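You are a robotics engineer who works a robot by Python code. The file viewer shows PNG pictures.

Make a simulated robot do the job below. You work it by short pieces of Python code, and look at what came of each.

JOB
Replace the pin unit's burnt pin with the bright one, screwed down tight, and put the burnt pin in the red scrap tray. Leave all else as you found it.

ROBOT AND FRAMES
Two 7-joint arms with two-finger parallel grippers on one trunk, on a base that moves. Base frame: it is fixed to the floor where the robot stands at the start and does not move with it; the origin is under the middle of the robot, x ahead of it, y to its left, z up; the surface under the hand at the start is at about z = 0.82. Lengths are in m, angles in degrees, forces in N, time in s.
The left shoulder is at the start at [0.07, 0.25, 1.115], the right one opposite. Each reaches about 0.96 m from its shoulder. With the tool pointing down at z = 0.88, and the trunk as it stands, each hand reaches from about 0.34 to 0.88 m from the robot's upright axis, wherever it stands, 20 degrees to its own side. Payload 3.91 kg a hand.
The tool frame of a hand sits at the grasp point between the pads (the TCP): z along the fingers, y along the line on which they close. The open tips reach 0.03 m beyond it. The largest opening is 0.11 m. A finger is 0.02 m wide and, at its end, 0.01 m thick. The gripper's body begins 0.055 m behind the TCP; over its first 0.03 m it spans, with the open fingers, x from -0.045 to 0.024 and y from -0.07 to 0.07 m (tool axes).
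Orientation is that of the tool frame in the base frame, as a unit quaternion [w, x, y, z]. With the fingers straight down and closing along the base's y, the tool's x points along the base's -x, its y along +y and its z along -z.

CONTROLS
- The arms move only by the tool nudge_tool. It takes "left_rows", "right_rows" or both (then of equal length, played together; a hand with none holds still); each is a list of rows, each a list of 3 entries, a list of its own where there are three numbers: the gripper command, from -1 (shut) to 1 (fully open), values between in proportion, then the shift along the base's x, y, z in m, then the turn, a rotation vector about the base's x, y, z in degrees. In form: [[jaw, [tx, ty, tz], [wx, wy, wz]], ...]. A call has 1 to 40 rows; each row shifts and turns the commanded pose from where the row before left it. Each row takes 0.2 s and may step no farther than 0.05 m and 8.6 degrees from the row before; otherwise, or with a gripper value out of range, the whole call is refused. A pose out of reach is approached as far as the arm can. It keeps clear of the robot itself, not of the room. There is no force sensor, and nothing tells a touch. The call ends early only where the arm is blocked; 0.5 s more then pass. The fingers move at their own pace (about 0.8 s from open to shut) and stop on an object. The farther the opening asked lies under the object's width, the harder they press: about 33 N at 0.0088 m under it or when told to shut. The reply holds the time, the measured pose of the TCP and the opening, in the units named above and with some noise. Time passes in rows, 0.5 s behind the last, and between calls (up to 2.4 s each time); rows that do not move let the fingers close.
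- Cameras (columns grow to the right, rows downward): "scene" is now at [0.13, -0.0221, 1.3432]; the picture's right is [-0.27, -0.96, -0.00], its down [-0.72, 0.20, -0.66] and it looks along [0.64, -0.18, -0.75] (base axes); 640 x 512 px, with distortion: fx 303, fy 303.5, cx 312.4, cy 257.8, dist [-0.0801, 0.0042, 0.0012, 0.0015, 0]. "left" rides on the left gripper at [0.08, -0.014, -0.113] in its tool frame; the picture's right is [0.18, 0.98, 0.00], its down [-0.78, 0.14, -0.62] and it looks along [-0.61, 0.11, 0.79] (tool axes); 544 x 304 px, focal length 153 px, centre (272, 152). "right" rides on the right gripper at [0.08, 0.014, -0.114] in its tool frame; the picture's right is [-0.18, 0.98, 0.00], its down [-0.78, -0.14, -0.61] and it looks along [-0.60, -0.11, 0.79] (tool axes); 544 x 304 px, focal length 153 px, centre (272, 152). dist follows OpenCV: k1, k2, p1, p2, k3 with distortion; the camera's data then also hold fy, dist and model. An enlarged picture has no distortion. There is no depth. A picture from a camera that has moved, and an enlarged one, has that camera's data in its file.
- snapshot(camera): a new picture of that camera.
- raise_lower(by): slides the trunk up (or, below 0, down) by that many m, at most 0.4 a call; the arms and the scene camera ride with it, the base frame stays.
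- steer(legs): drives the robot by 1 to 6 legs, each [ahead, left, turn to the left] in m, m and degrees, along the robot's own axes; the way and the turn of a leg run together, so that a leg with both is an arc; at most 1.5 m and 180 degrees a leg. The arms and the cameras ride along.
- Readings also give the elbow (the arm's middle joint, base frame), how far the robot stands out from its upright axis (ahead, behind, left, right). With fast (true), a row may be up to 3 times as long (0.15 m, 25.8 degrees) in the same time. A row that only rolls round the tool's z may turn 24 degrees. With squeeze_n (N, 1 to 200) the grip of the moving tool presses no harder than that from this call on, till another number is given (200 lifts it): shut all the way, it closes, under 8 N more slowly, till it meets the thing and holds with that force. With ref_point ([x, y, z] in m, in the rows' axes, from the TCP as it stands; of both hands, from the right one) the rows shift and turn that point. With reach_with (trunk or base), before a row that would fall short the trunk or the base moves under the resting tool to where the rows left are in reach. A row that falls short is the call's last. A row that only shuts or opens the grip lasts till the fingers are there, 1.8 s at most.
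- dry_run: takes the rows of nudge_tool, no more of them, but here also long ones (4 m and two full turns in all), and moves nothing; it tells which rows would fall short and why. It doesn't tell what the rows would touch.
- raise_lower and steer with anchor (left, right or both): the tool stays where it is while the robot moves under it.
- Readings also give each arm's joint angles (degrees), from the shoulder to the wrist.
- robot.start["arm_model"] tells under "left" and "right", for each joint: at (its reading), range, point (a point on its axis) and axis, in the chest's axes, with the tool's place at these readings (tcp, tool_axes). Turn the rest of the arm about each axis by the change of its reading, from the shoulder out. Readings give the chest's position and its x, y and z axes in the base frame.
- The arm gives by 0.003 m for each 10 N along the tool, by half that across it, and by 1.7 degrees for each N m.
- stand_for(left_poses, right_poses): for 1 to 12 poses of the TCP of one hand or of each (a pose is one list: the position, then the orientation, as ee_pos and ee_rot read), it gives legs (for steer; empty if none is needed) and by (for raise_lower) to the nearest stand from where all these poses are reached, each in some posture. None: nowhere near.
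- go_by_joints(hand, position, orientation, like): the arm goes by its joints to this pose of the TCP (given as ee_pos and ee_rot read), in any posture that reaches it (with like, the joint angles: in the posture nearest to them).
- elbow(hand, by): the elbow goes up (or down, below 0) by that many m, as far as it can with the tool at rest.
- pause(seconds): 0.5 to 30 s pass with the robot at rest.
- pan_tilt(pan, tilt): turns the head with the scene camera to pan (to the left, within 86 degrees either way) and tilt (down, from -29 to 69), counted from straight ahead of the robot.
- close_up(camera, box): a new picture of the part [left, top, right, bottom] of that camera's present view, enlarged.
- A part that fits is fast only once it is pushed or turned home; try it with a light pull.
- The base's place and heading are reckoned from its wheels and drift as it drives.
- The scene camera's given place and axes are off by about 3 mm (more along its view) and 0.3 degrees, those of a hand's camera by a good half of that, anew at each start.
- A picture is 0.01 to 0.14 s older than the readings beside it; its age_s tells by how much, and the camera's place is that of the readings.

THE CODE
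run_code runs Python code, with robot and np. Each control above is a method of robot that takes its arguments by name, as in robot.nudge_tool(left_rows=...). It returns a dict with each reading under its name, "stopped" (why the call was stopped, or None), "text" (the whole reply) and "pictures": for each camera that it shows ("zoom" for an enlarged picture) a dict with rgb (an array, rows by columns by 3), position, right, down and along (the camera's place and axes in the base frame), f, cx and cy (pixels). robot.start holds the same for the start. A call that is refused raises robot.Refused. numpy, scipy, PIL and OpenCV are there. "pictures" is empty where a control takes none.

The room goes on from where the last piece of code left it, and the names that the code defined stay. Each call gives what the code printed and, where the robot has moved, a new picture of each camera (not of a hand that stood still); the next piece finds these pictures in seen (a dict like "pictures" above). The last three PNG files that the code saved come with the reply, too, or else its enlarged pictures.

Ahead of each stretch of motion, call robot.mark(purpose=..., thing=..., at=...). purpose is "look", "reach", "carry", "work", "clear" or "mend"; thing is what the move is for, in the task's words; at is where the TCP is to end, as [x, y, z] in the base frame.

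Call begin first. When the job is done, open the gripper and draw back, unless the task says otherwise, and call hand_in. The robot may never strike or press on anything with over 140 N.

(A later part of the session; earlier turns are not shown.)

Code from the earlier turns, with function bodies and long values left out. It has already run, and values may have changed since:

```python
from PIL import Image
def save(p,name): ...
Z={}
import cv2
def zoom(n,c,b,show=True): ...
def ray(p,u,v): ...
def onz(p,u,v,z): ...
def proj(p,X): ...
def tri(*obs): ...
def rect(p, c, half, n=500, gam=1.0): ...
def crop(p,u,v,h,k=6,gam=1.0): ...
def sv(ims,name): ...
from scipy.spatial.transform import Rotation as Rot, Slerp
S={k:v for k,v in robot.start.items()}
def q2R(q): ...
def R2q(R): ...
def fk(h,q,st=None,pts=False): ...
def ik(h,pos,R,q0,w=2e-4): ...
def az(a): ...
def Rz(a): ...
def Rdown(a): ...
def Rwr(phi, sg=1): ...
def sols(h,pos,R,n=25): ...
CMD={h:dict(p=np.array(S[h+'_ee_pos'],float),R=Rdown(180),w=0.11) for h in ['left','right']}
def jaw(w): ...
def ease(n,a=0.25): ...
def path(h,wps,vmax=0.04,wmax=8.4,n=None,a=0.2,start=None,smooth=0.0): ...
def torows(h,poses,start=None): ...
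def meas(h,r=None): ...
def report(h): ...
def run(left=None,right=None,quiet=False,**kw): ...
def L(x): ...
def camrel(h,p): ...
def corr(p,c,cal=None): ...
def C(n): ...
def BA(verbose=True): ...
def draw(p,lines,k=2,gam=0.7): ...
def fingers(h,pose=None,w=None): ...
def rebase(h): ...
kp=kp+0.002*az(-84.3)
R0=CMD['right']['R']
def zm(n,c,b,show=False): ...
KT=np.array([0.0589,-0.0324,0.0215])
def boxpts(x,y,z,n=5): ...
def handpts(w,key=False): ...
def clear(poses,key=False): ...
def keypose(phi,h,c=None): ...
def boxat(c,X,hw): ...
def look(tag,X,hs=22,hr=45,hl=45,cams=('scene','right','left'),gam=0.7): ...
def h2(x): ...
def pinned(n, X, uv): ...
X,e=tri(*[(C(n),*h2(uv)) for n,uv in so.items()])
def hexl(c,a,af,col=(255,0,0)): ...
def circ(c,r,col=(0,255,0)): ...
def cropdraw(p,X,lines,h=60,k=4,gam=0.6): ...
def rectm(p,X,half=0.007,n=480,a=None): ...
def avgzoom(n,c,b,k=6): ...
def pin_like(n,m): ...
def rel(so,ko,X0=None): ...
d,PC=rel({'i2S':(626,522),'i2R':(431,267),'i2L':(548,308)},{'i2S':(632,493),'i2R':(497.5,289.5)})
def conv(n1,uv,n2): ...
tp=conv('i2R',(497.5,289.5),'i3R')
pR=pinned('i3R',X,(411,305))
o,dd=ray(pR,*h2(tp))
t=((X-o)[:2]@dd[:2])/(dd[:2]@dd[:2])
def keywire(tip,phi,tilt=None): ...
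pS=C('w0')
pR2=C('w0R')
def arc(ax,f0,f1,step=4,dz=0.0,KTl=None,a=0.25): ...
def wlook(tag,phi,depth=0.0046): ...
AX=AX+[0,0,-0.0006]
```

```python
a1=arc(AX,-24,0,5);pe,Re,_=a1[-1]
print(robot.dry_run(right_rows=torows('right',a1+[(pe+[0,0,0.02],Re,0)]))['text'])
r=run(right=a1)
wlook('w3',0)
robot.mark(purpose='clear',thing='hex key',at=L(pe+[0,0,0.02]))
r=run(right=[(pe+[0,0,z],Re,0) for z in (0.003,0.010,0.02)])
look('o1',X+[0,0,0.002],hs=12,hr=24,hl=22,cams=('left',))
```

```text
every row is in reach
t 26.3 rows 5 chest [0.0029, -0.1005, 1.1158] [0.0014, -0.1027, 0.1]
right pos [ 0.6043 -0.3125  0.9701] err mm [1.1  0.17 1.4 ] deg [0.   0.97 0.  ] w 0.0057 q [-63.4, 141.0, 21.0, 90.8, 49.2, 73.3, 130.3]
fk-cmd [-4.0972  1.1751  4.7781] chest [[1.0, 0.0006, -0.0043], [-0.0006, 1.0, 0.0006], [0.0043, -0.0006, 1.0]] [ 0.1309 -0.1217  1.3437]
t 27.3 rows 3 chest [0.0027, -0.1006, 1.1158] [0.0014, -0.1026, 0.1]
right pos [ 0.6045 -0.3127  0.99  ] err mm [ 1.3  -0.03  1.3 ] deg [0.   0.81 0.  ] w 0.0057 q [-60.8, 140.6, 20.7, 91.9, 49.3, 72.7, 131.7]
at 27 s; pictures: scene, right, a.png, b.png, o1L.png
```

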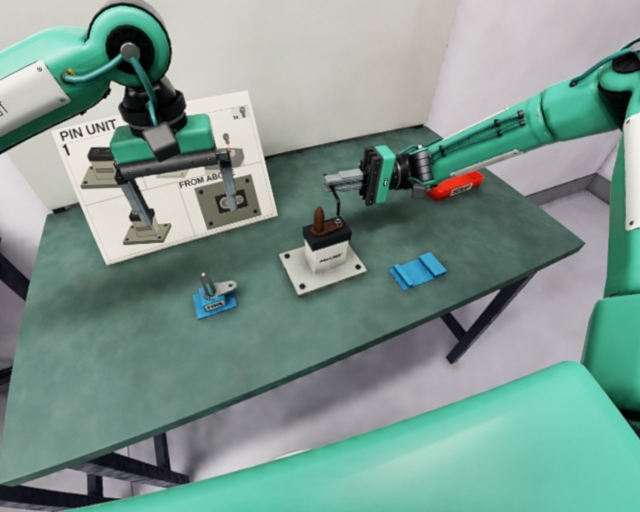

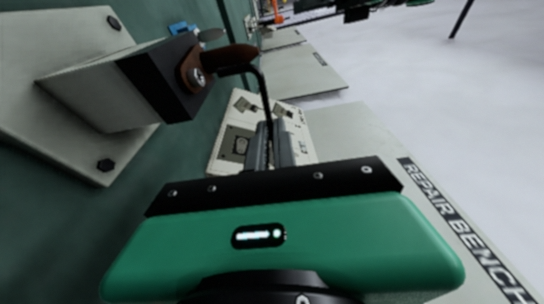

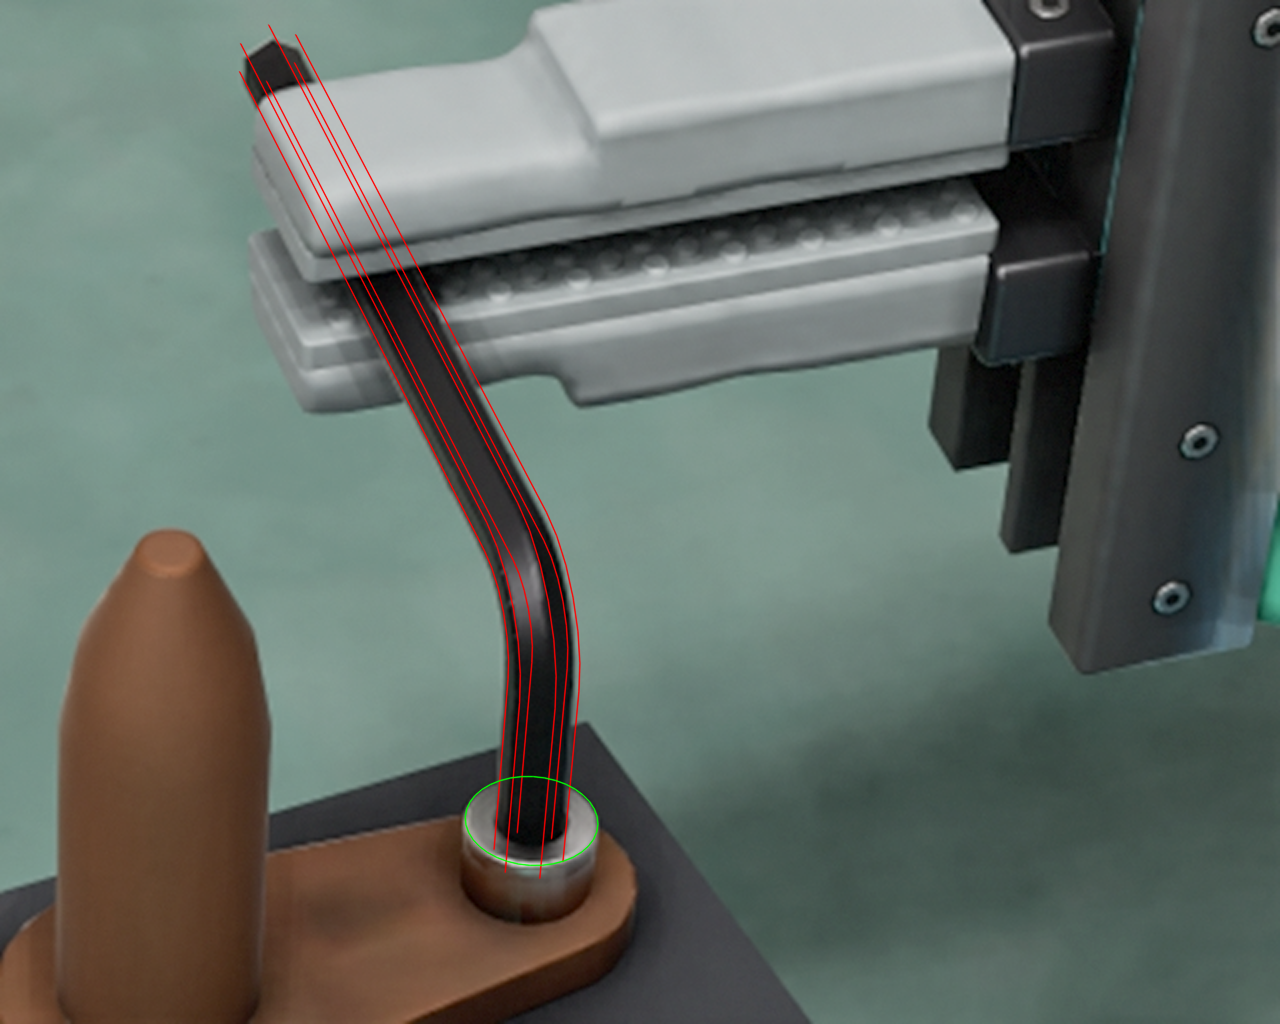

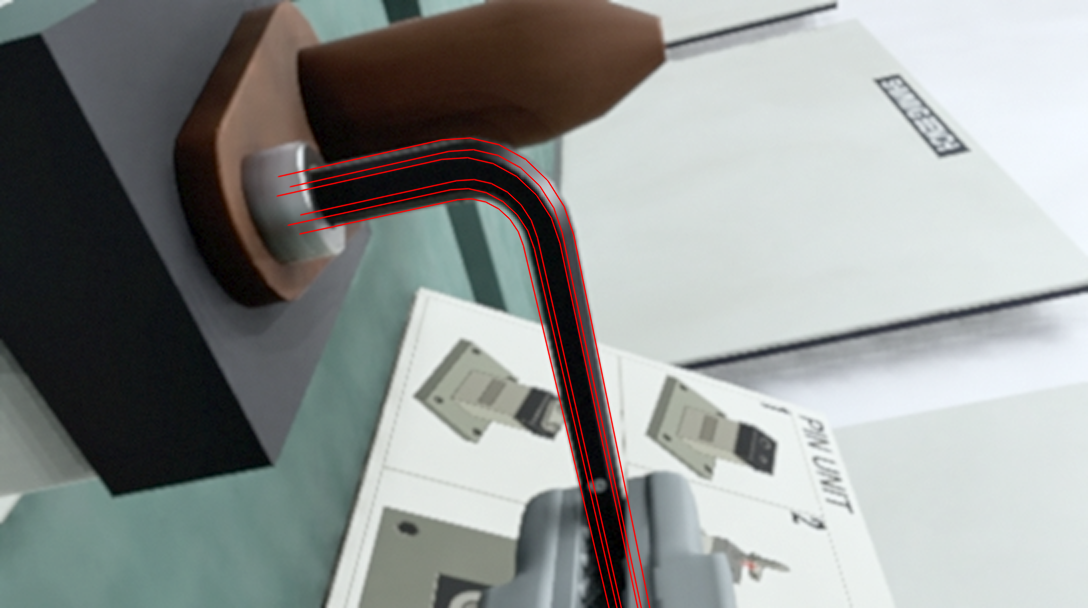

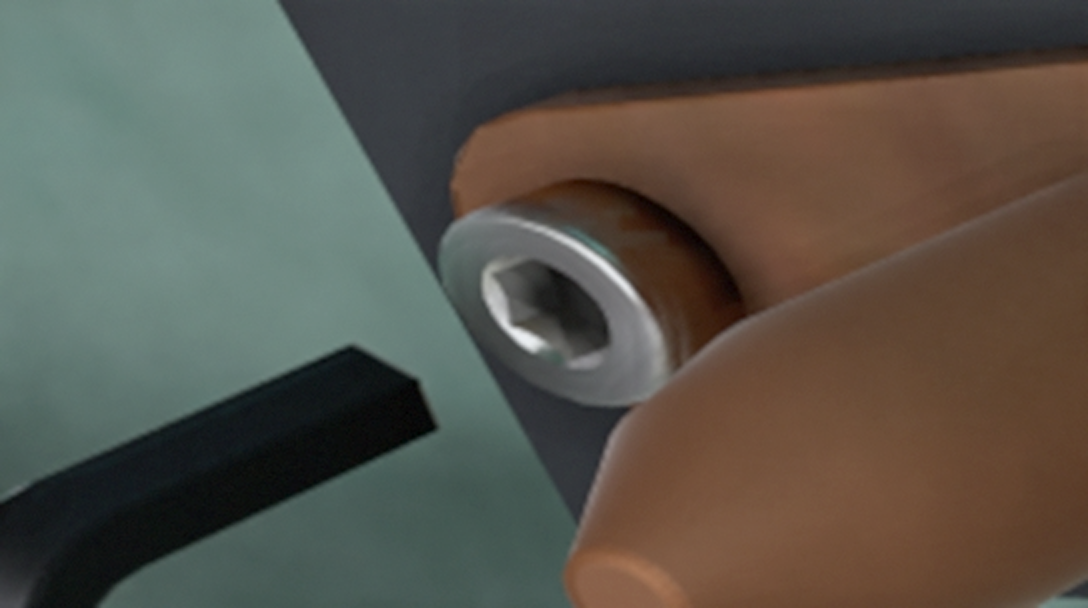

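```python
def hexview(tag,Xc,a,cams=('scene','left','right'),uvs=None):
    ims=[];ims2=[]
    for c in cams:
        n=tag+c;avgzoom(n,c,boxat(c,Xc,dict(scene=9,left=20,right=20)[c]),3);p=C(n)
        if uvs and c in uvs: p['position']=p['position']+uvs[c]
        s=p['f']/np.linalg.norm(Xc-p['position'])*0.009
        ims.append(cv2.resize(cropdraw(p,Xc,[],s,250/s,0.6),(500,500)))
        ims2.append(cv2.resize(cropdraw(p,Xc,[hexl(Xc-[0,0,0.0004],a,0.0061),circ(Xc,0.0065)],s,250/s,0.6),(500,500)))
    Image.fromarray(np.vstack([np.hstack(ims),np.hstack(ims2)])).save('a.png')
hexview('h1',X,0,('scene','left'),{'scene':pS['position']-C('w0')['position'],'left':PC['i2L']['position']-C('i2L')['position']})
sl2=Slerp([0,1],Rot.from_matrix([CMD['right']['R'],R0]))
pr=CMD['right']['p']
ppR=path('right',[(pr+[-0.005,-0.03,0.025],sl2(0.12).as_matrix(),0),(np.array([0.50,-0.44,1.0]),sl2(0.65).as_matrix(),0),(kp+[0,0,0.05],R0,0),(kp+[0,0,0.012],R0,0)],vmax=0.03,a=0.15,smooth=0.8)
print(len(ppR));print(clear(ppR,True).T)
pL=np.array([0.5440,-0.2925,0.980]);A0=116
ppL=path('left',[(pL+[-0.005,0.04,0.085],Rdown(125),0.03),(pL+[0,0,0.06],Rdown(A0),0.022),(pL,Rdown(A0),0.022)],vmax=0.03,a=0.2,smooth=0.8)
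ppL=[(CMD['left']['p'],CMD['left']['R'],0.11)]*(len(ppR)-len(ppL))+ppL
print(clear(ppL).T)
from scipy.spatial import cKDTree
def hh(a,b,key=True): return [int(1000*cKDTree(handpts(x[2])@x[1].T+x[0]).query(handpts(y[2],key)@y[1].T+y[0])[0].min()) for x,y in zip(a,b)]
print(hh(ppL,ppR))
print(robot.dry_run(left_rows=torows('left',ppL),right_rows=torows('right',ppR))['text'])
```

```text
0.5379884910242054
0.5983352534753207
18
[[ 27  32  44  55  65  71  77  85  94 101 102  99 100 107  93  79  76  76]
 [ 36  51  68  74  81  88 100 109 120 133 142 148 153 146 136 130 130 130]
 [ 84  96 109 115 117 113 110 108 107 107 101  89  77  65  50  30  10   0]]
[[170 170 170 170 170 164 152 138 125 116 110 107 103  92  74  49  28  18]
 [144 144 144 144 144 137 122 103  85  70  57  47  42  31  19  18  18  18]
 [217 217 217 217 217 216 213 210 208 205 202 199 195 184 166 141 120 110]]
[195, 203, 213, 222, 230, 232, 227, 214, 189, 169, 152, 133, 104, 73, 45, 25, 25, 25]
every row is in reach
at 27 s; pictures: scene, a.png
```

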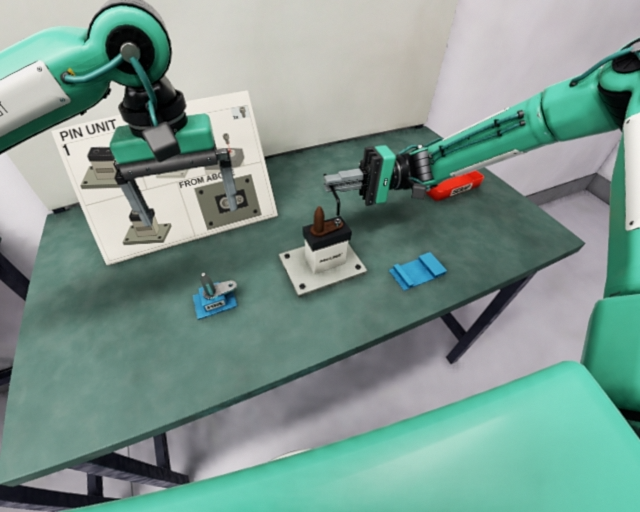

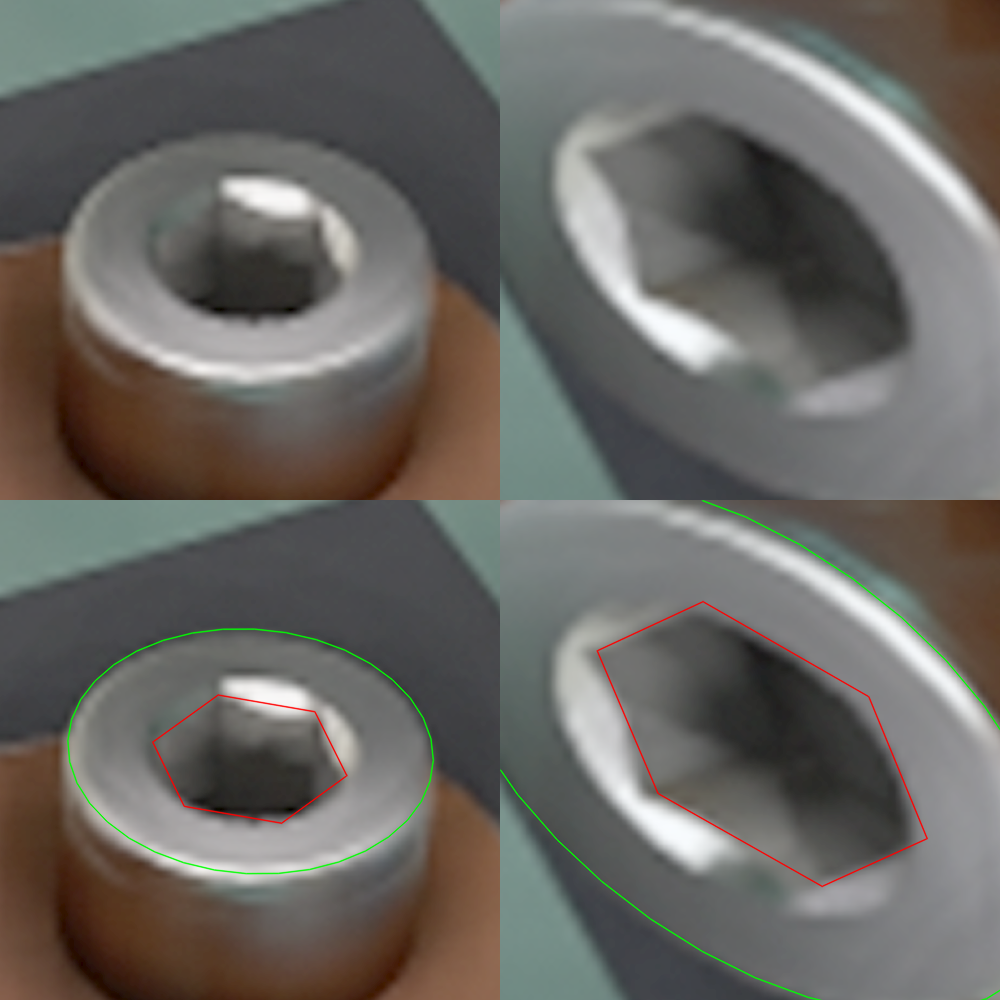

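```python
MOUNT={'right':(np.array([0.08,0.014,-0.1135]),np.array([-0.179,0.9838,0]),np.array([-0.776,-0.141,-0.615]),np.array([-0.605,-0.11,0.789])),
       'left':(np.array([0.08,-0.014,-0.1135]),np.array([0.179,0.9838,0]),np.array([-0.776,0.141,-0.615]),np.array([-0.605,0.11,0.789]))}
def vcam(h,p,R):
    m=MOUNT[h];return dict(position=p+R@m[0],right=R@m[1],down=R@m[2],along=R@m[3],f=152.6,cx=272.,cy=152.)
def sweep(p,R,key=True):
    Xs=handpts(0,key)@R.T+p;rr=np.linalg.norm(Xs[:,:2]-X[:2],axis=1)
    return min(np.hypot(np.maximum(rr-0.125,0),np.maximum(1.05-Xs[:,2],0)).min(),np.hypot(np.maximum(rr-0.09,0),np.maximum(1.015-Xs[:,2],0)).min())
for f,p in [(0.1,[0.58,-0.42,0.99]),(0.2,[0.56,-0.43,0.98]),(0.3,[0.55,-0.44,0.98]),(0.4,[0.53,-0.45,0.97]),(0.5,[0.52,-0.46,0.97])]:
    R=sl2(f).as_matrix();p=np.array(p);vc=vcam('right',p,R)
    print(f,R[:,2],proj(vc,X),vc['position'],round(sweep(p,R),3),clear([(p,R,0)],True))
```

```text
0.1 [-0.1198  0.9851 -0.1233] [251.8015  84.3435] [ 0.513  -0.5411  1.0082] 0.017 [[ 92 130  85]]
0.2 [-0.2193  0.9411 -0.2574] [271.7062 104.4486] [ 0.5062 -0.5563  1.0048] 0.03 [[ 96 134  83]]
0.3 [-0.2938  0.87   -0.3959] [280.976  119.2736] [ 0.5089 -0.5691  1.0136] 0.036 [[104 143  86]]
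0.4 [-0.3399  0.7752 -0.5325] [288.8669 141.9899] [ 0.5005 -0.5791  1.0141] 0.029 [[108 152  73]]
0.5 [-0.3555  0.6609 -0.6609] [289.9913 158.219 ] [ 0.5005 -0.5864  1.0258] 0.029 [[113 160  73]]
at 27 s; pictures: none, as the robot has not moved
```

```python
Rwait=sl2(0.15).as_matrix();pwait=np.array([0.565,-0.455,1.0]);print(proj(vcam('right',pwait,Rwait),X),sweep(pwait,Rwait))
ppR=path('right',[(pwait,Rwait,0)],vmax=0.03,a=0.3)
ppL=path('left',[(pL+[-0.005,0.04,0.085],Rdown(125),0.03),(pL+[0,0,0.06],Rdown(A0),0.022),(pL,Rdown(A0),0.022)],vmax=0.03,a=0.2,smooth=0.8)
ppR+=[ppR[-1]]*(len(ppL)-len(ppR));print(hh(ppL,ppR))
robot.mark(purpose='reach',thing='screw',at=L(pL+[0,0,-0.0135]))
r=run(left=ppL,right=ppR)
look('s1',X+[0,0,0.004],hs=14,hr=22,hl=45)
```

```text
[258.6883  94.4968] 0.03984837414538485
[192, 196, 195, 196, 196, 189, 176, 157, 136, 117, 97, 86, 82]
t 30.9 rows 13 chest [0.0047, -0.1024, 1.1155] [0.0014, -0.1026, 0.1]
left pos [ 0.5406 -0.2923  0.9796] err mm [-3.4  0.2 -0.4] deg [0.02 0.26 0.15] w 0.0222 q [93.5, -8.3, -85.5, 72.9, -87.9, 94.7, -162.5]
right pos [ 0.5654 -0.4552  1.0016] err mm [ 0.4 -0.2  1.6] deg [ 0.33  0.78 -0.32] w 0.0057 q [-52.4, 133.7, 10.1, 83.4, 28.5, 88.4, 129.3]
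at 31 s; pictures: scene, right, left, s1S.png, s1R.png, s1L.png
```

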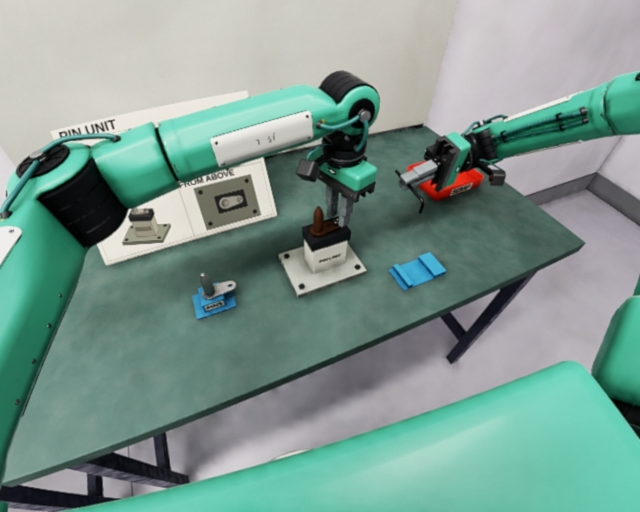

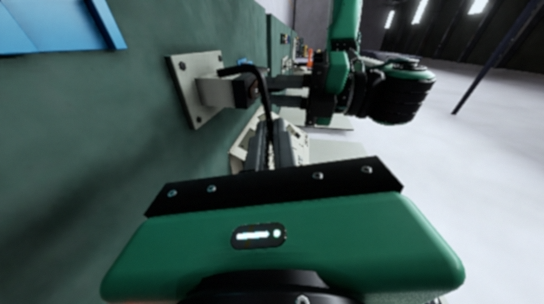

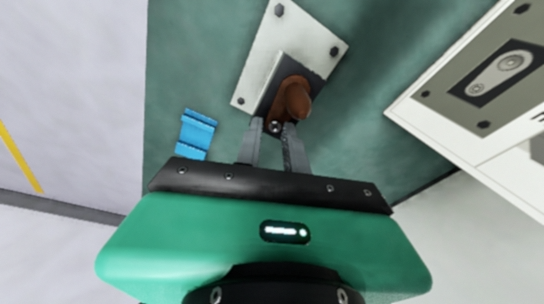

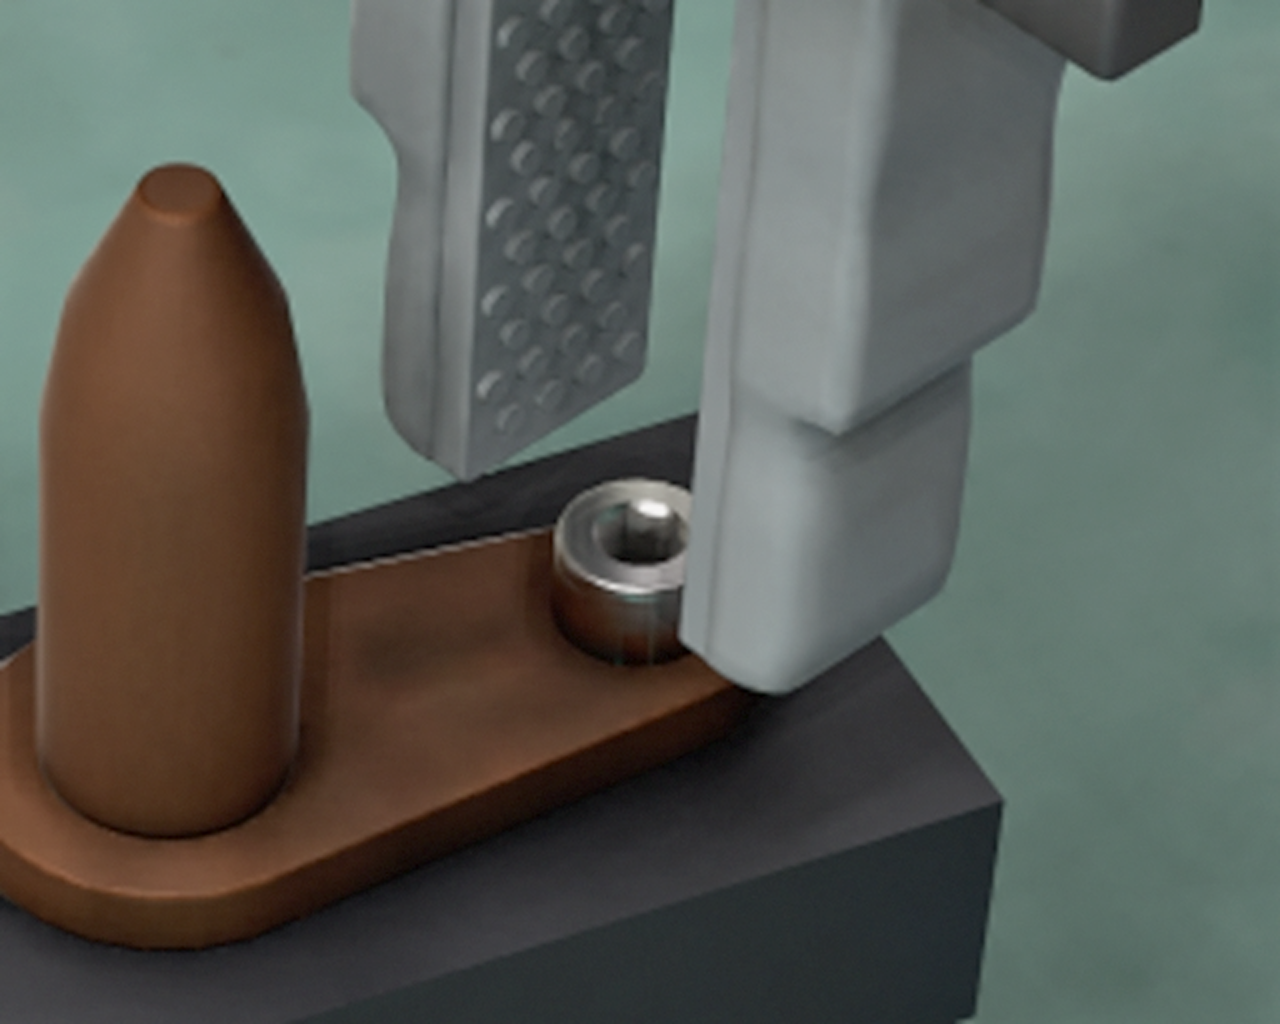

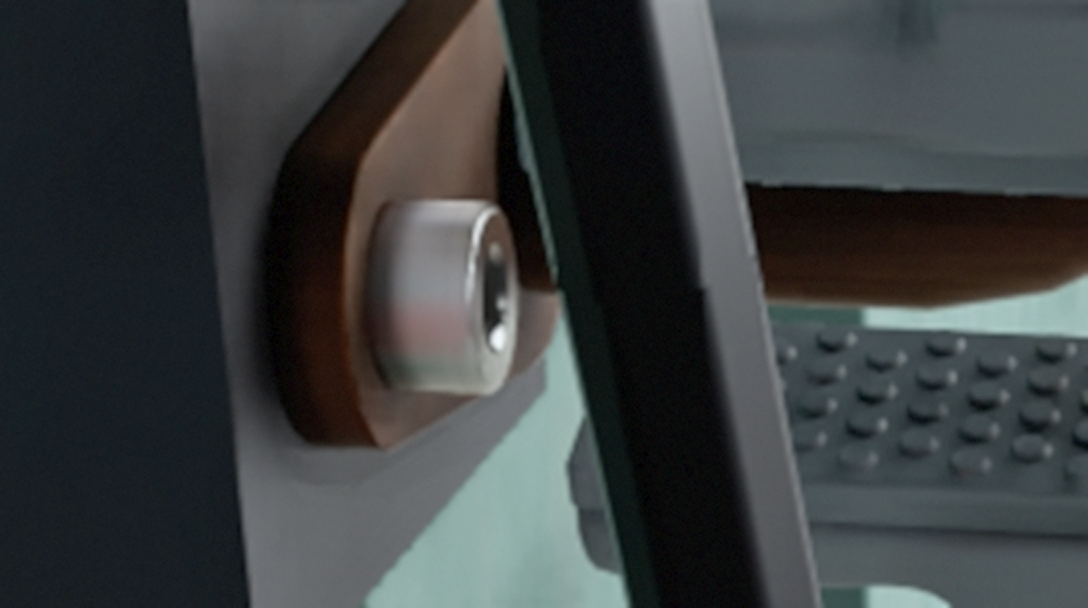

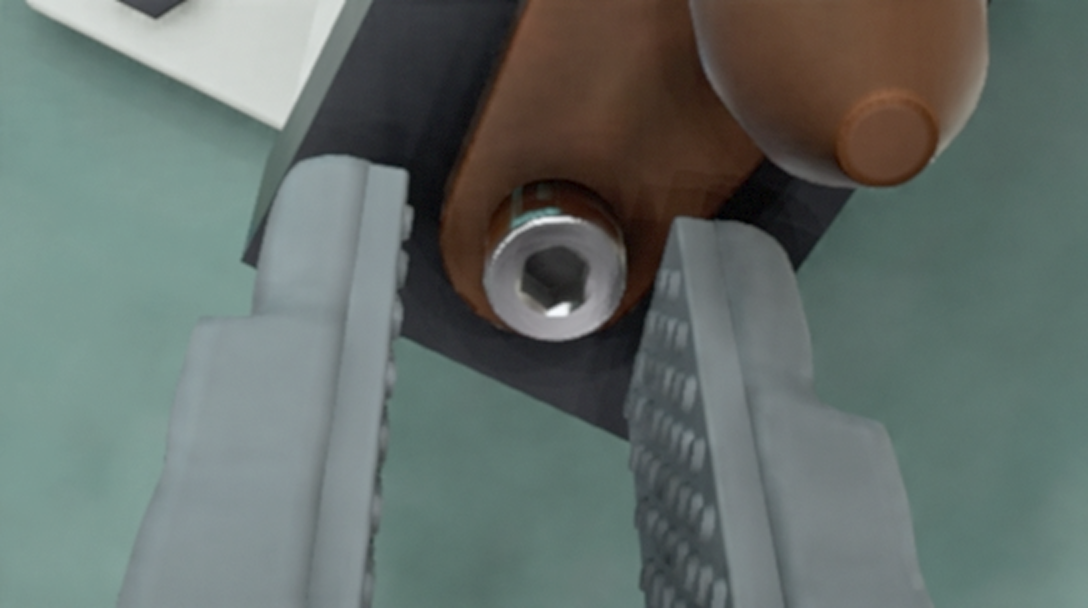

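```python
so={'s1S':(641,535),'s1L':(555,279),'s1R':(495,298)}
print(tri(*[(C(n),*h2(uv)) for n,uv in so.items()]))
Rl=CMD['left']['R'];out=[]
for ko in [{'s1S':(470,480),'s1L':(676,218)},{'s1S':(680,637),'s1L':(407,170)},{'s1S':(645,377),'s1L':(625,412)}]:
    d,PC=rel(so,ko);out.append(Rl.T@d*1000)
print(np.array(out))
print('fk-cmd',(fk('left',S['left_joint angles'],S)[0]-CMD['left']['p'])*1000)
```

```text
(array([ 0.5438, -0.2925,  0.9434]), [0.84, 0.41, 0.67])
rel mm [ 2.8594 13.5342  6.2254] [0.3, 0.3]
rel mm [-18.9928   3.8667   7.1161] [0.07, 0.07]
rel mm [12.0418 -4.5423  5.3066] [0.56, 0.56]
[[ 10.911    8.503   -6.2254]
 [ 11.8013 -15.3756  -7.1161]
 [ -9.3614   8.8318  -5.3066]]
fk-cmd [-5.9483  2.2824  2.624 ]
at 31 s; pictures: none, as the robot has not moved
```

```python
pS0=CMD['left']['p']+[0.0034,0.0004,-0.0128]
robot.mark(purpose='reach',thing='screw',at=L(pS0))
r=run(left=[(pS0+[-0.001,0,0.0105],Rl,0.021),(pS0+[0,0,0.006],Rl,0.019),(pS0+[0,0,0.002],Rl,0.018),(pS0,Rl,0.018)])
look('s2',X+[0,0,-0.002],hs=14,hr=22,hl=35)
```

```text
t 32.0 rows 4 chest [0.0048, -0.1025, 1.1155] [0.0014, -0.1026, 0.1]
left pos [ 0.5455 -0.2896  0.9676] err mm [-1.9  2.5  0.4] deg [0.12 0.19 0.15] w 0.0177 q [92.6, -8.3, -86.3, 72.5, -88.6, 93.8, -163.1]
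at 32 s; pictures: scene, left, s2S.png, s2R.png, s2L.png
```

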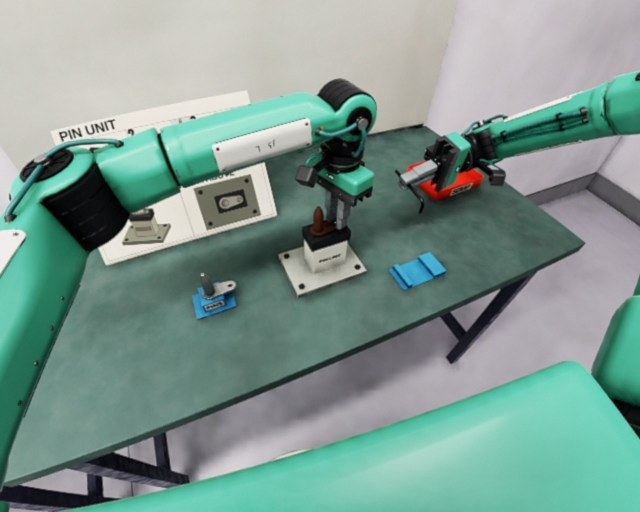

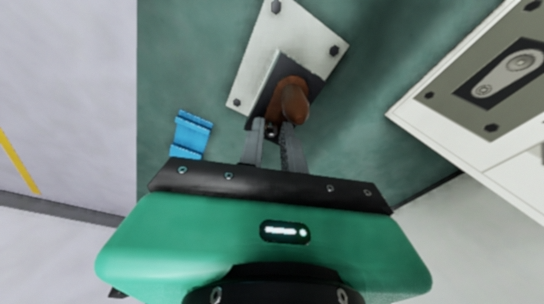

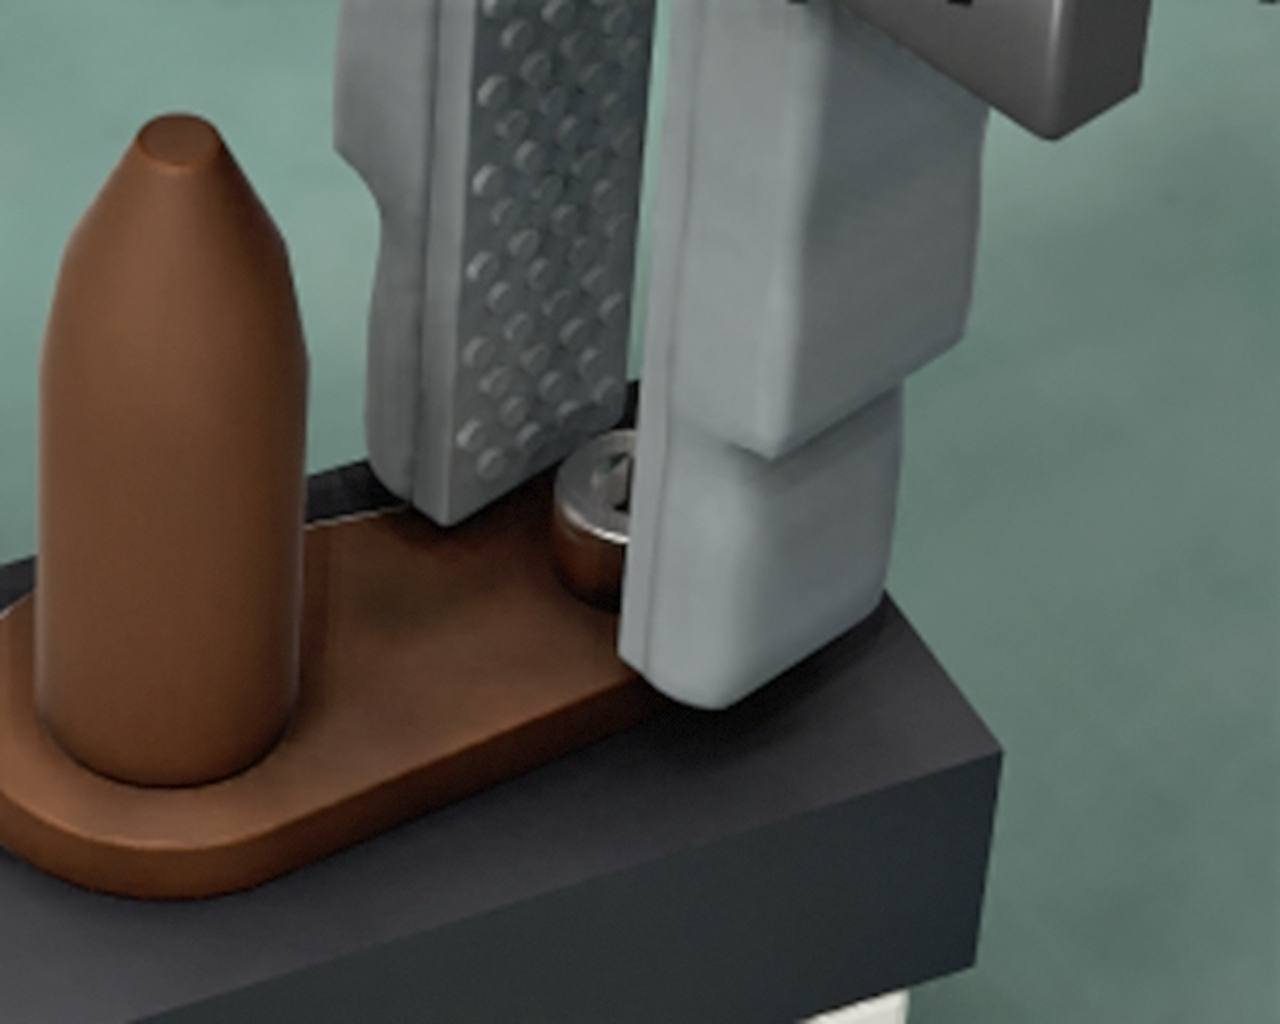

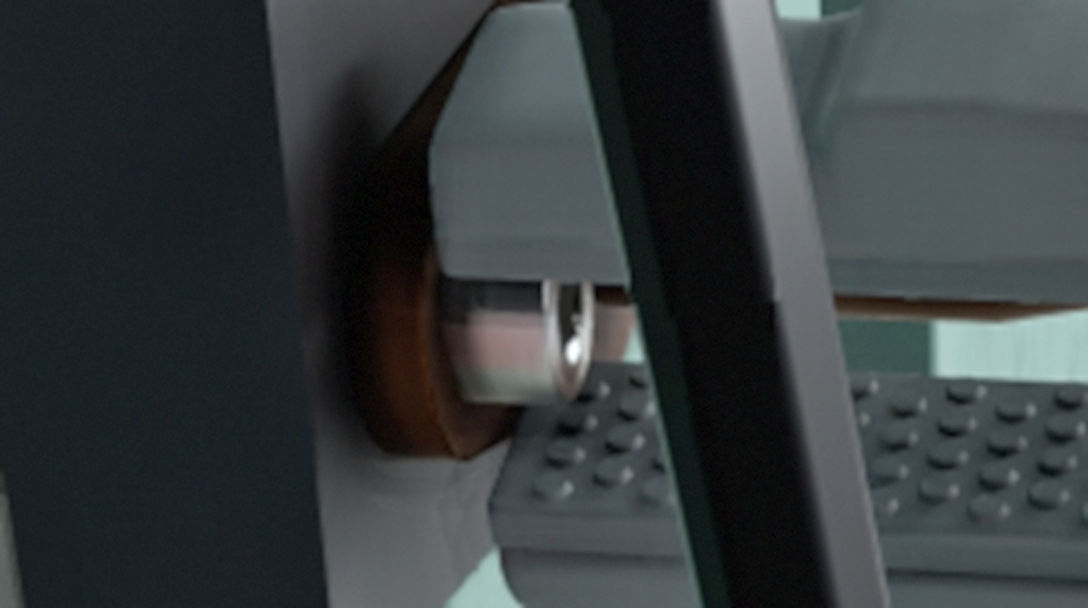

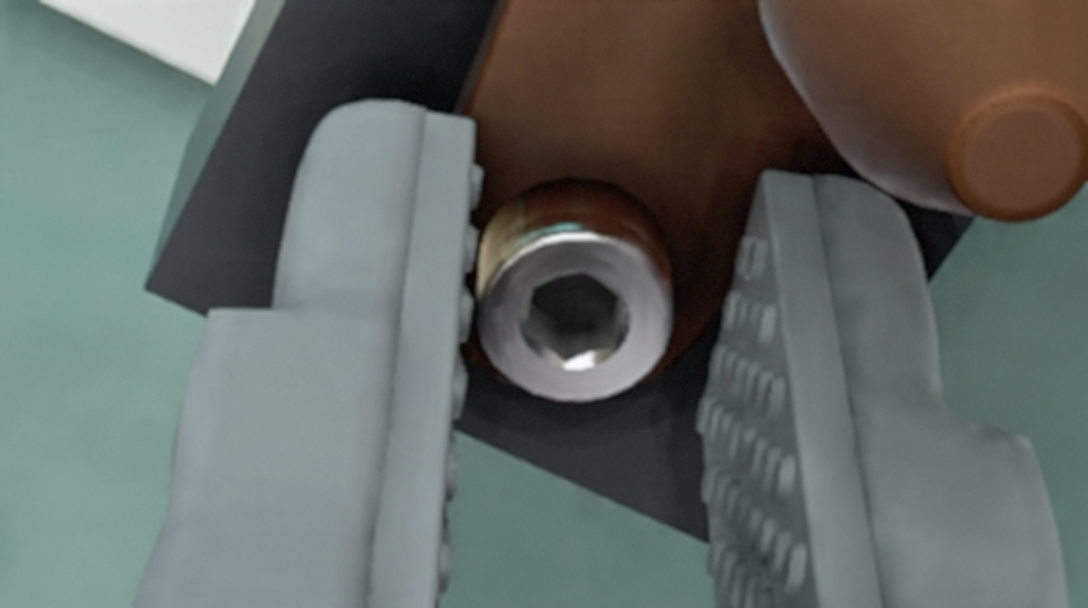

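```python
so={'s2S':(641,484),'s2L':(574,320),'s2R':(570,312)}
print(tri(*[(C(n),*h2(uv)) for n,uv in so.items()]))
out=[]
for ko in [{'s2S':(447,527),'s2L':(762,172)},{'s2S':(620,655),'s2L':(473,119)},{'s2S':(622,420),'s2R':(490,512)}]:
    d,PC=rel(so,ko);out.append(Rl.T@d*1000)
print(np.array(out))
print('fk-cmd',(fk('left',S['left_joint angles'],S)[0]-CMD['left']['p'])*1000)
o,dd=ray(PC['s2R'],*h2((440,275)));o=Rl.T@(o-X);dd=Rl.T@dd;print((o+dd*(out[2][0]/1000-o[0])/dd[0])*1000)
```

```text
(array([ 0.5443, -0.2925,  0.9433]), [0.78, 0.78, 0.9])
rel mm [ 5.4979 13.8435 -5.9946] [0.17, 0.17]
rel mm [-12.6572   5.7485  -5.221 ] [0.14, 0.14]
rel mm [13.9423 -3.4581 -5.889 ] [0.19, 0.19]
[[10.0323 11.0101  5.9946]
 [10.7153 -8.8562  5.221 ]
 [-9.22   11.0153  5.889 ]]
fk-cmd [-5.6663  1.9631  2.9479]
[-9.22   -8.6026  6.192 ]
at 32 s; pictures: none, as the robot has not moved
```

```python
pS0=CMD['left']['p']-Rl@np.array([0.00055,0.00115,0])+[0,0,-0.0006]
A1=A0+326
def spin(p0,a0,a1,dz,w,mx=23.5,a=0.12):
    n=int(np.ceil(abs(a1-a0)/mx))
    while np.max(np.diff(np.r_[0,ease(n,a)]))*abs(a1-a0)>mx: n+=1
    return [(p0+[0,0,dz*s],Rdown(a0+(a1-a0)*s),w) for s in ease(n,a)]
robot.mark(purpose='work',thing='screw',at=L(pS0+[0,0,0.0011]))
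r=run(left=[(pS0,Rl,0.018),(pS0,Rl,0.018),(pS0,Rl,0.0)])
look('s3',X+[0,0,-0.002],hs=14,hr=22,hl=35,cams=('left',))
try:
    r=run(left=spin(pS0,A0,A1,0.0011,0))
except robot.Refused as e: print('refused',e)
look('s4',X+[0,0,-0.002],hs=14,hr=22,hl=35)
print('fk-cmd',(fk('left',S['left_joint angles'],S)[0]-CMD['left']['p'])*1000)
```

```text
t 32.9 rows 3 chest [0.0049, -0.1023, 1.1155] [0.0015, -0.1026, 0.1]
left pos [ 0.5441 -0.2916  0.9675] err mm [-2.51  1.5   0.9 ] deg [0.06 0.1  0.24] w 0.0117 q [92.7, -8.4, -86.4, 72.5, -88.6, 93.9, -162.9]
t 36.5 rows 16 chest [0.0047, -0.1022, 1.1155] [0.0014, -0.1026, 0.2]
left pos [ 0.5443 -0.2904  0.9701] err mm [-2.31  2.7   2.4 ] deg [ 0.4  -0.11  0.3 ] w 0.0116 q [97.6, -8.5, -92.6, 72.4, -82.1, 88.9, 162.9]
fk-cmd [-5.3608  2.5113  3.2909]
at 36 s; pictures: scene, left, s4S.png, s4R.png, s4L.png
```

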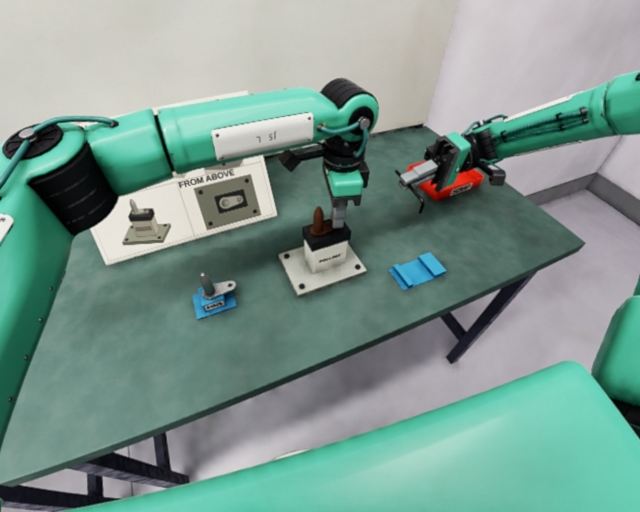

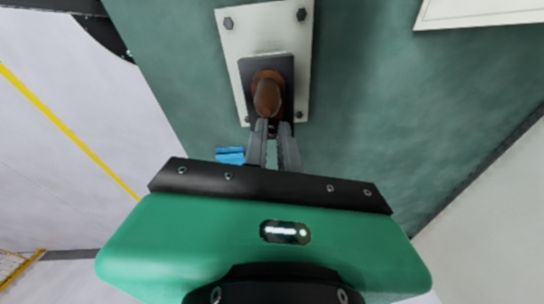

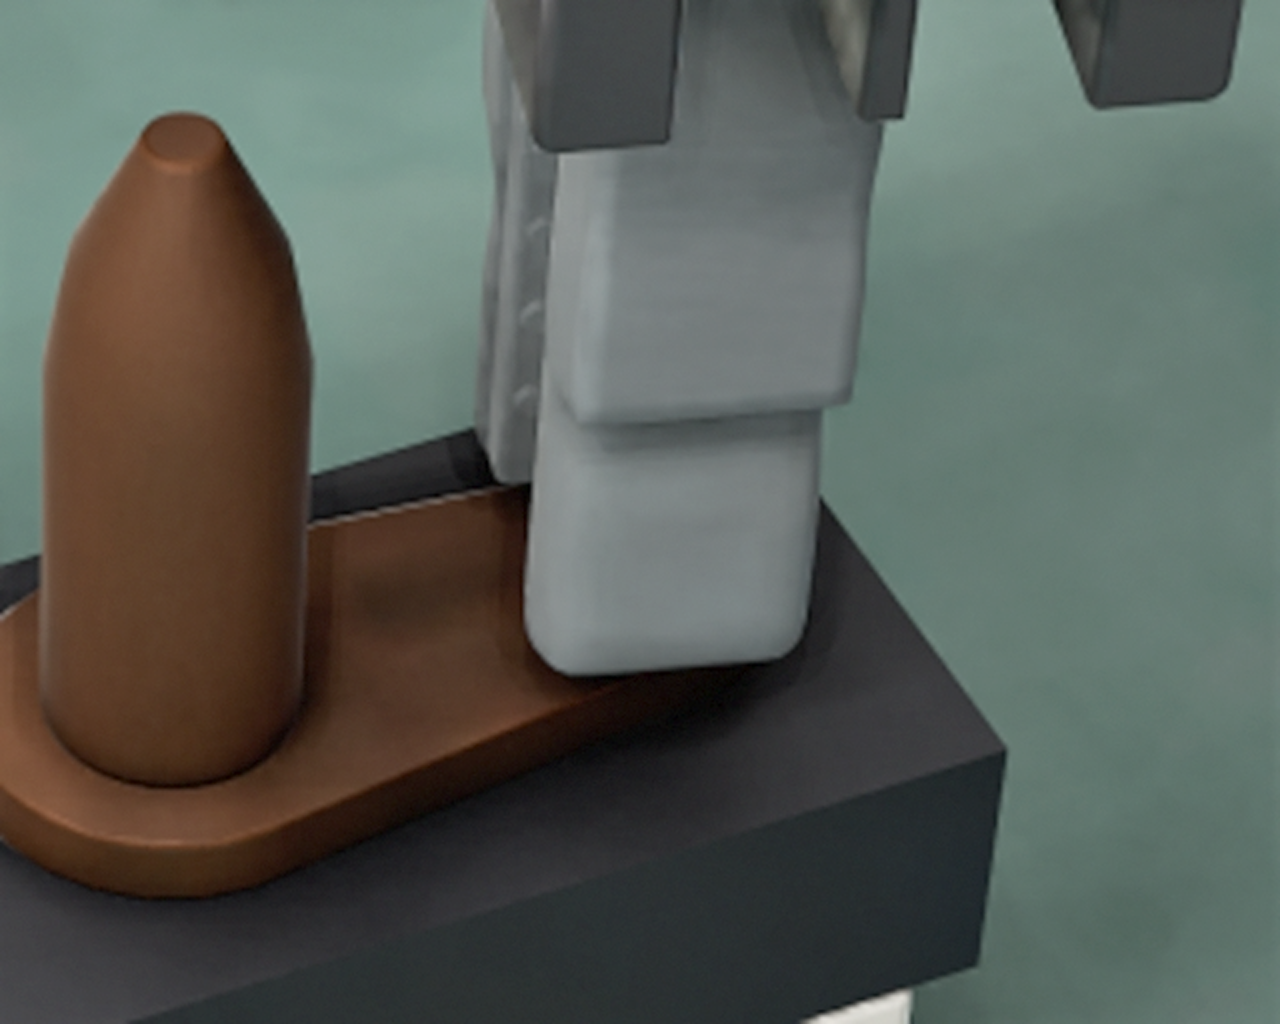

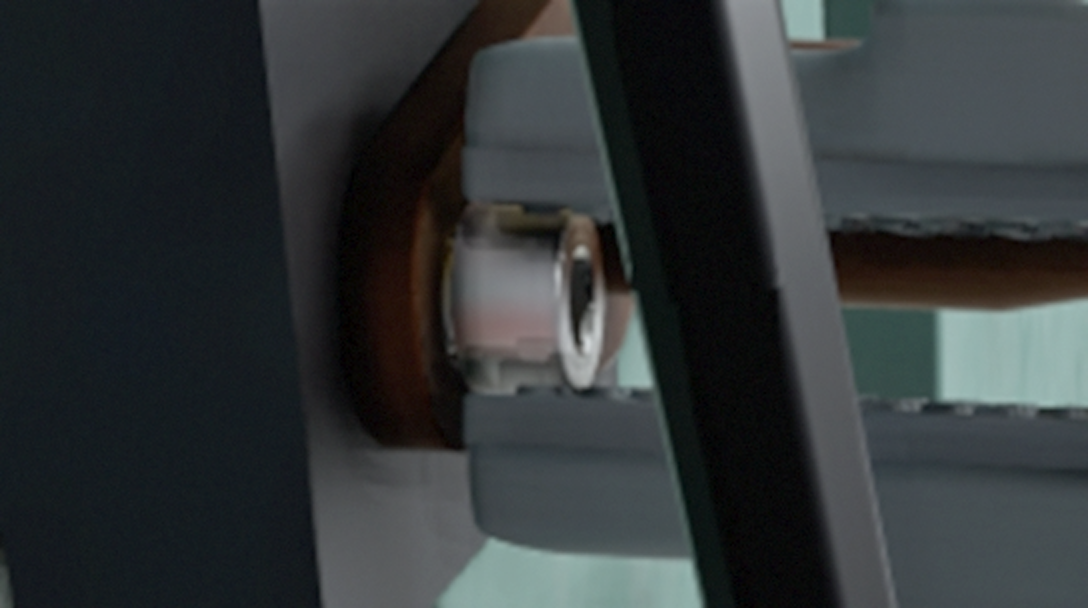

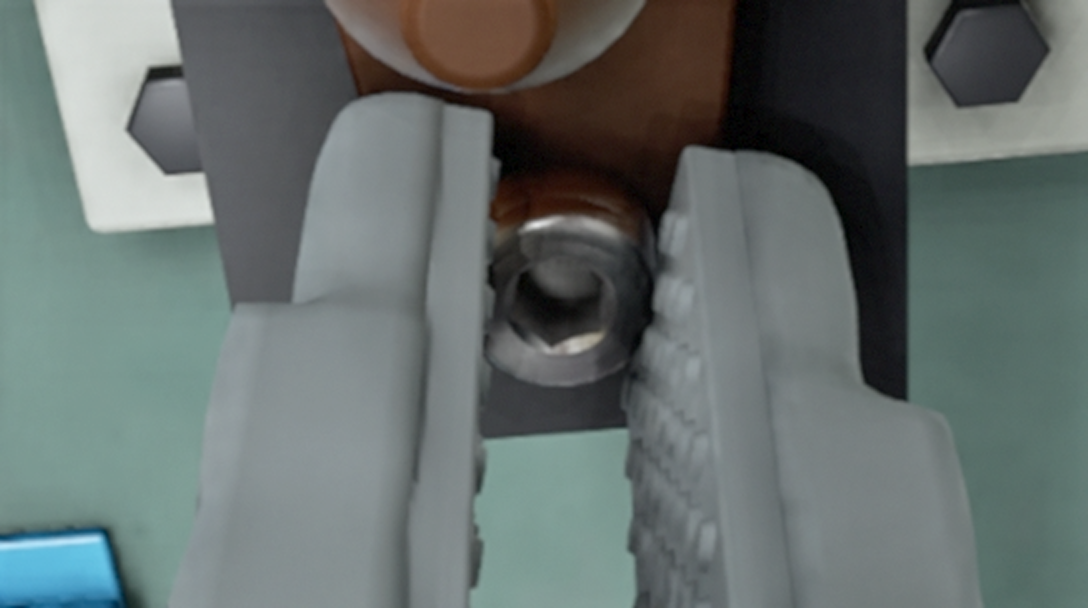

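```python
BOXR=[240,83,284,108]
def side(tag):
    zm(tag,'right',BOXR);return draw(C(tag),[],k=1,gam=0.6)
SIDE=[side('sd1')]
zs=0.00113  # screw rise so far
def unstroke(bias=0.001):
    global zs
    p=CMD['left']['p'];pz=pS0+[0,0,zs]
    back=spin(p,A1,A0,pz[2]-p[2],0.017)
    fw=spin(pz,A0,A1,0.00113+bias,0)
    r=run(left=[(p,CMD['left']['R'],0.017)]+back+[back[-1],(pz,Rdown(A0),0.0)]+fw,quiet=True);zs+=0.00113
    report('left');SIDE.append(side('sd%d'%(len(SIDE)+1)))
def sheet(ims,name,nc=2):
    ims=list(ims)+[np.zeros_like(ims[0])]*(-len(ims)%nc)
    Image.fromarray(np.vstack([np.hstack(ims[i:i+nc]) for i in range(0,len(ims),nc)])).save(name)
robot.mark(purpose='work',thing='screw',at=L(pS0+[0,0,0.0044]))
unstroke();unstroke()
sheet(SIDE,'a.png',1)
look('s5',X,hl=35,cams=('left',))
```

```text
left pos [ 0.5442 -0.2928  0.9698] err mm [-2.41  0.3  -0.06] deg [0.17 0.15 0.3 ] w 0.0118 q [98.1, -8.5, -93.0, 72.2, -81.2, 88.5, 162.5]
left pos [ 0.5442 -0.2924  0.9702] err mm [-2.41  0.7  -0.79] deg [0.   0.   0.05] w 0.0119 q [96.7, -8.3, -92.0, 72.5, -83.0, 89.1, 162.8]
at 53 s; pictures: scene, a.png, s5L.png
```

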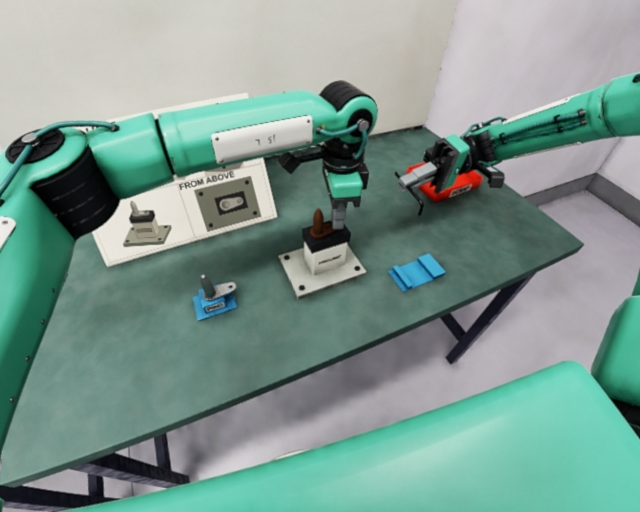

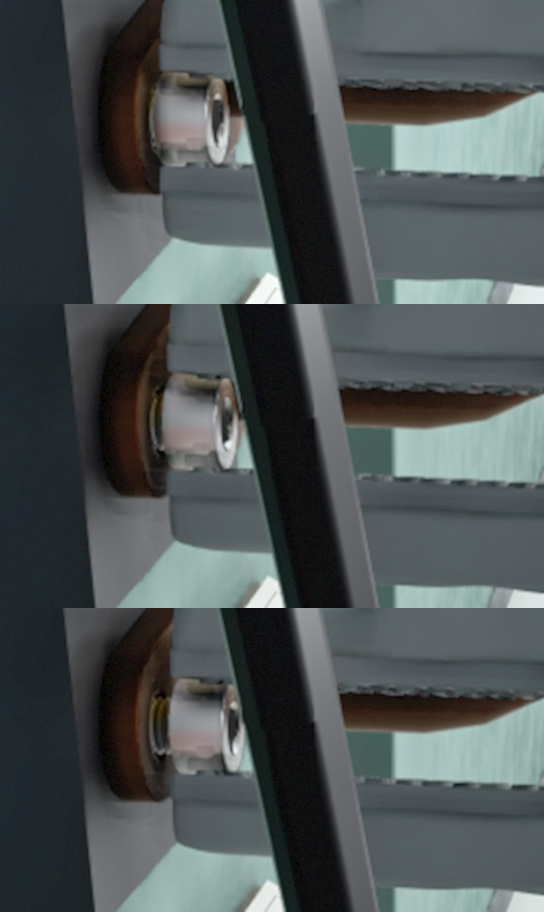

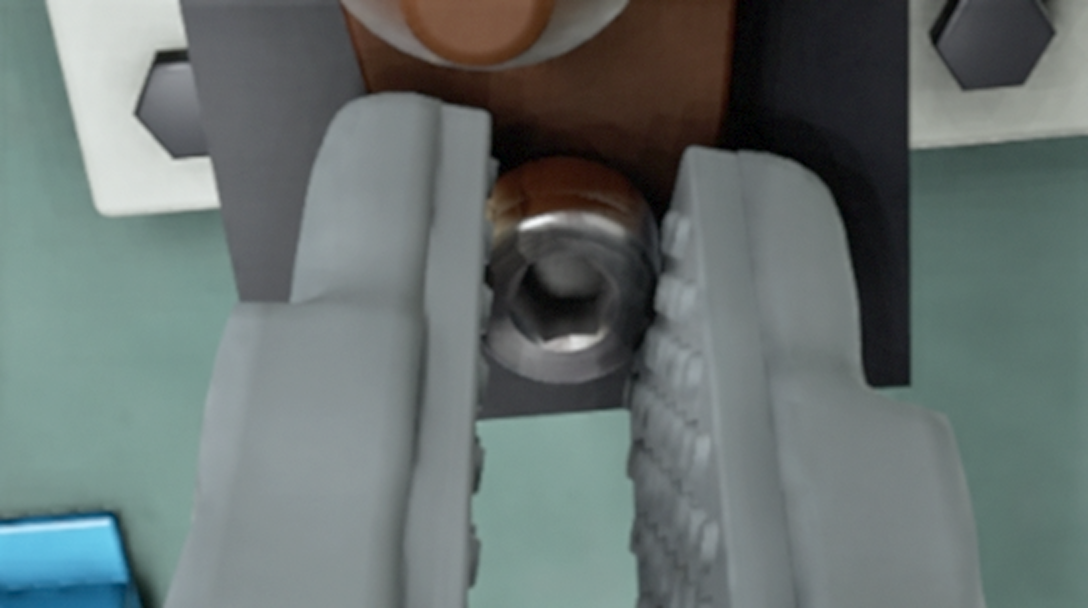

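```python
unstroke()
def gap(im):
    return cv2.resize(im[40:220,60:290],None,fx=3,fy=3,interpolation=cv2.INTER_CUBIC)
sheet([gap(i) for i in SIDE[-4:]],'a.png',2)
look('s6',X,hl=35,cams=('left',))
```

```text
left pos [ 0.5448 -0.2921  0.97  ] err mm [-1.81  1.   -2.12] deg [0.25 0.06 0.3 ] w 0.0119 q [96.2, -8.4, -91.7, 72.4, -83.5, 89.4, 162.9]
at 61 s; pictures: scene, a.png, s6L.png
```

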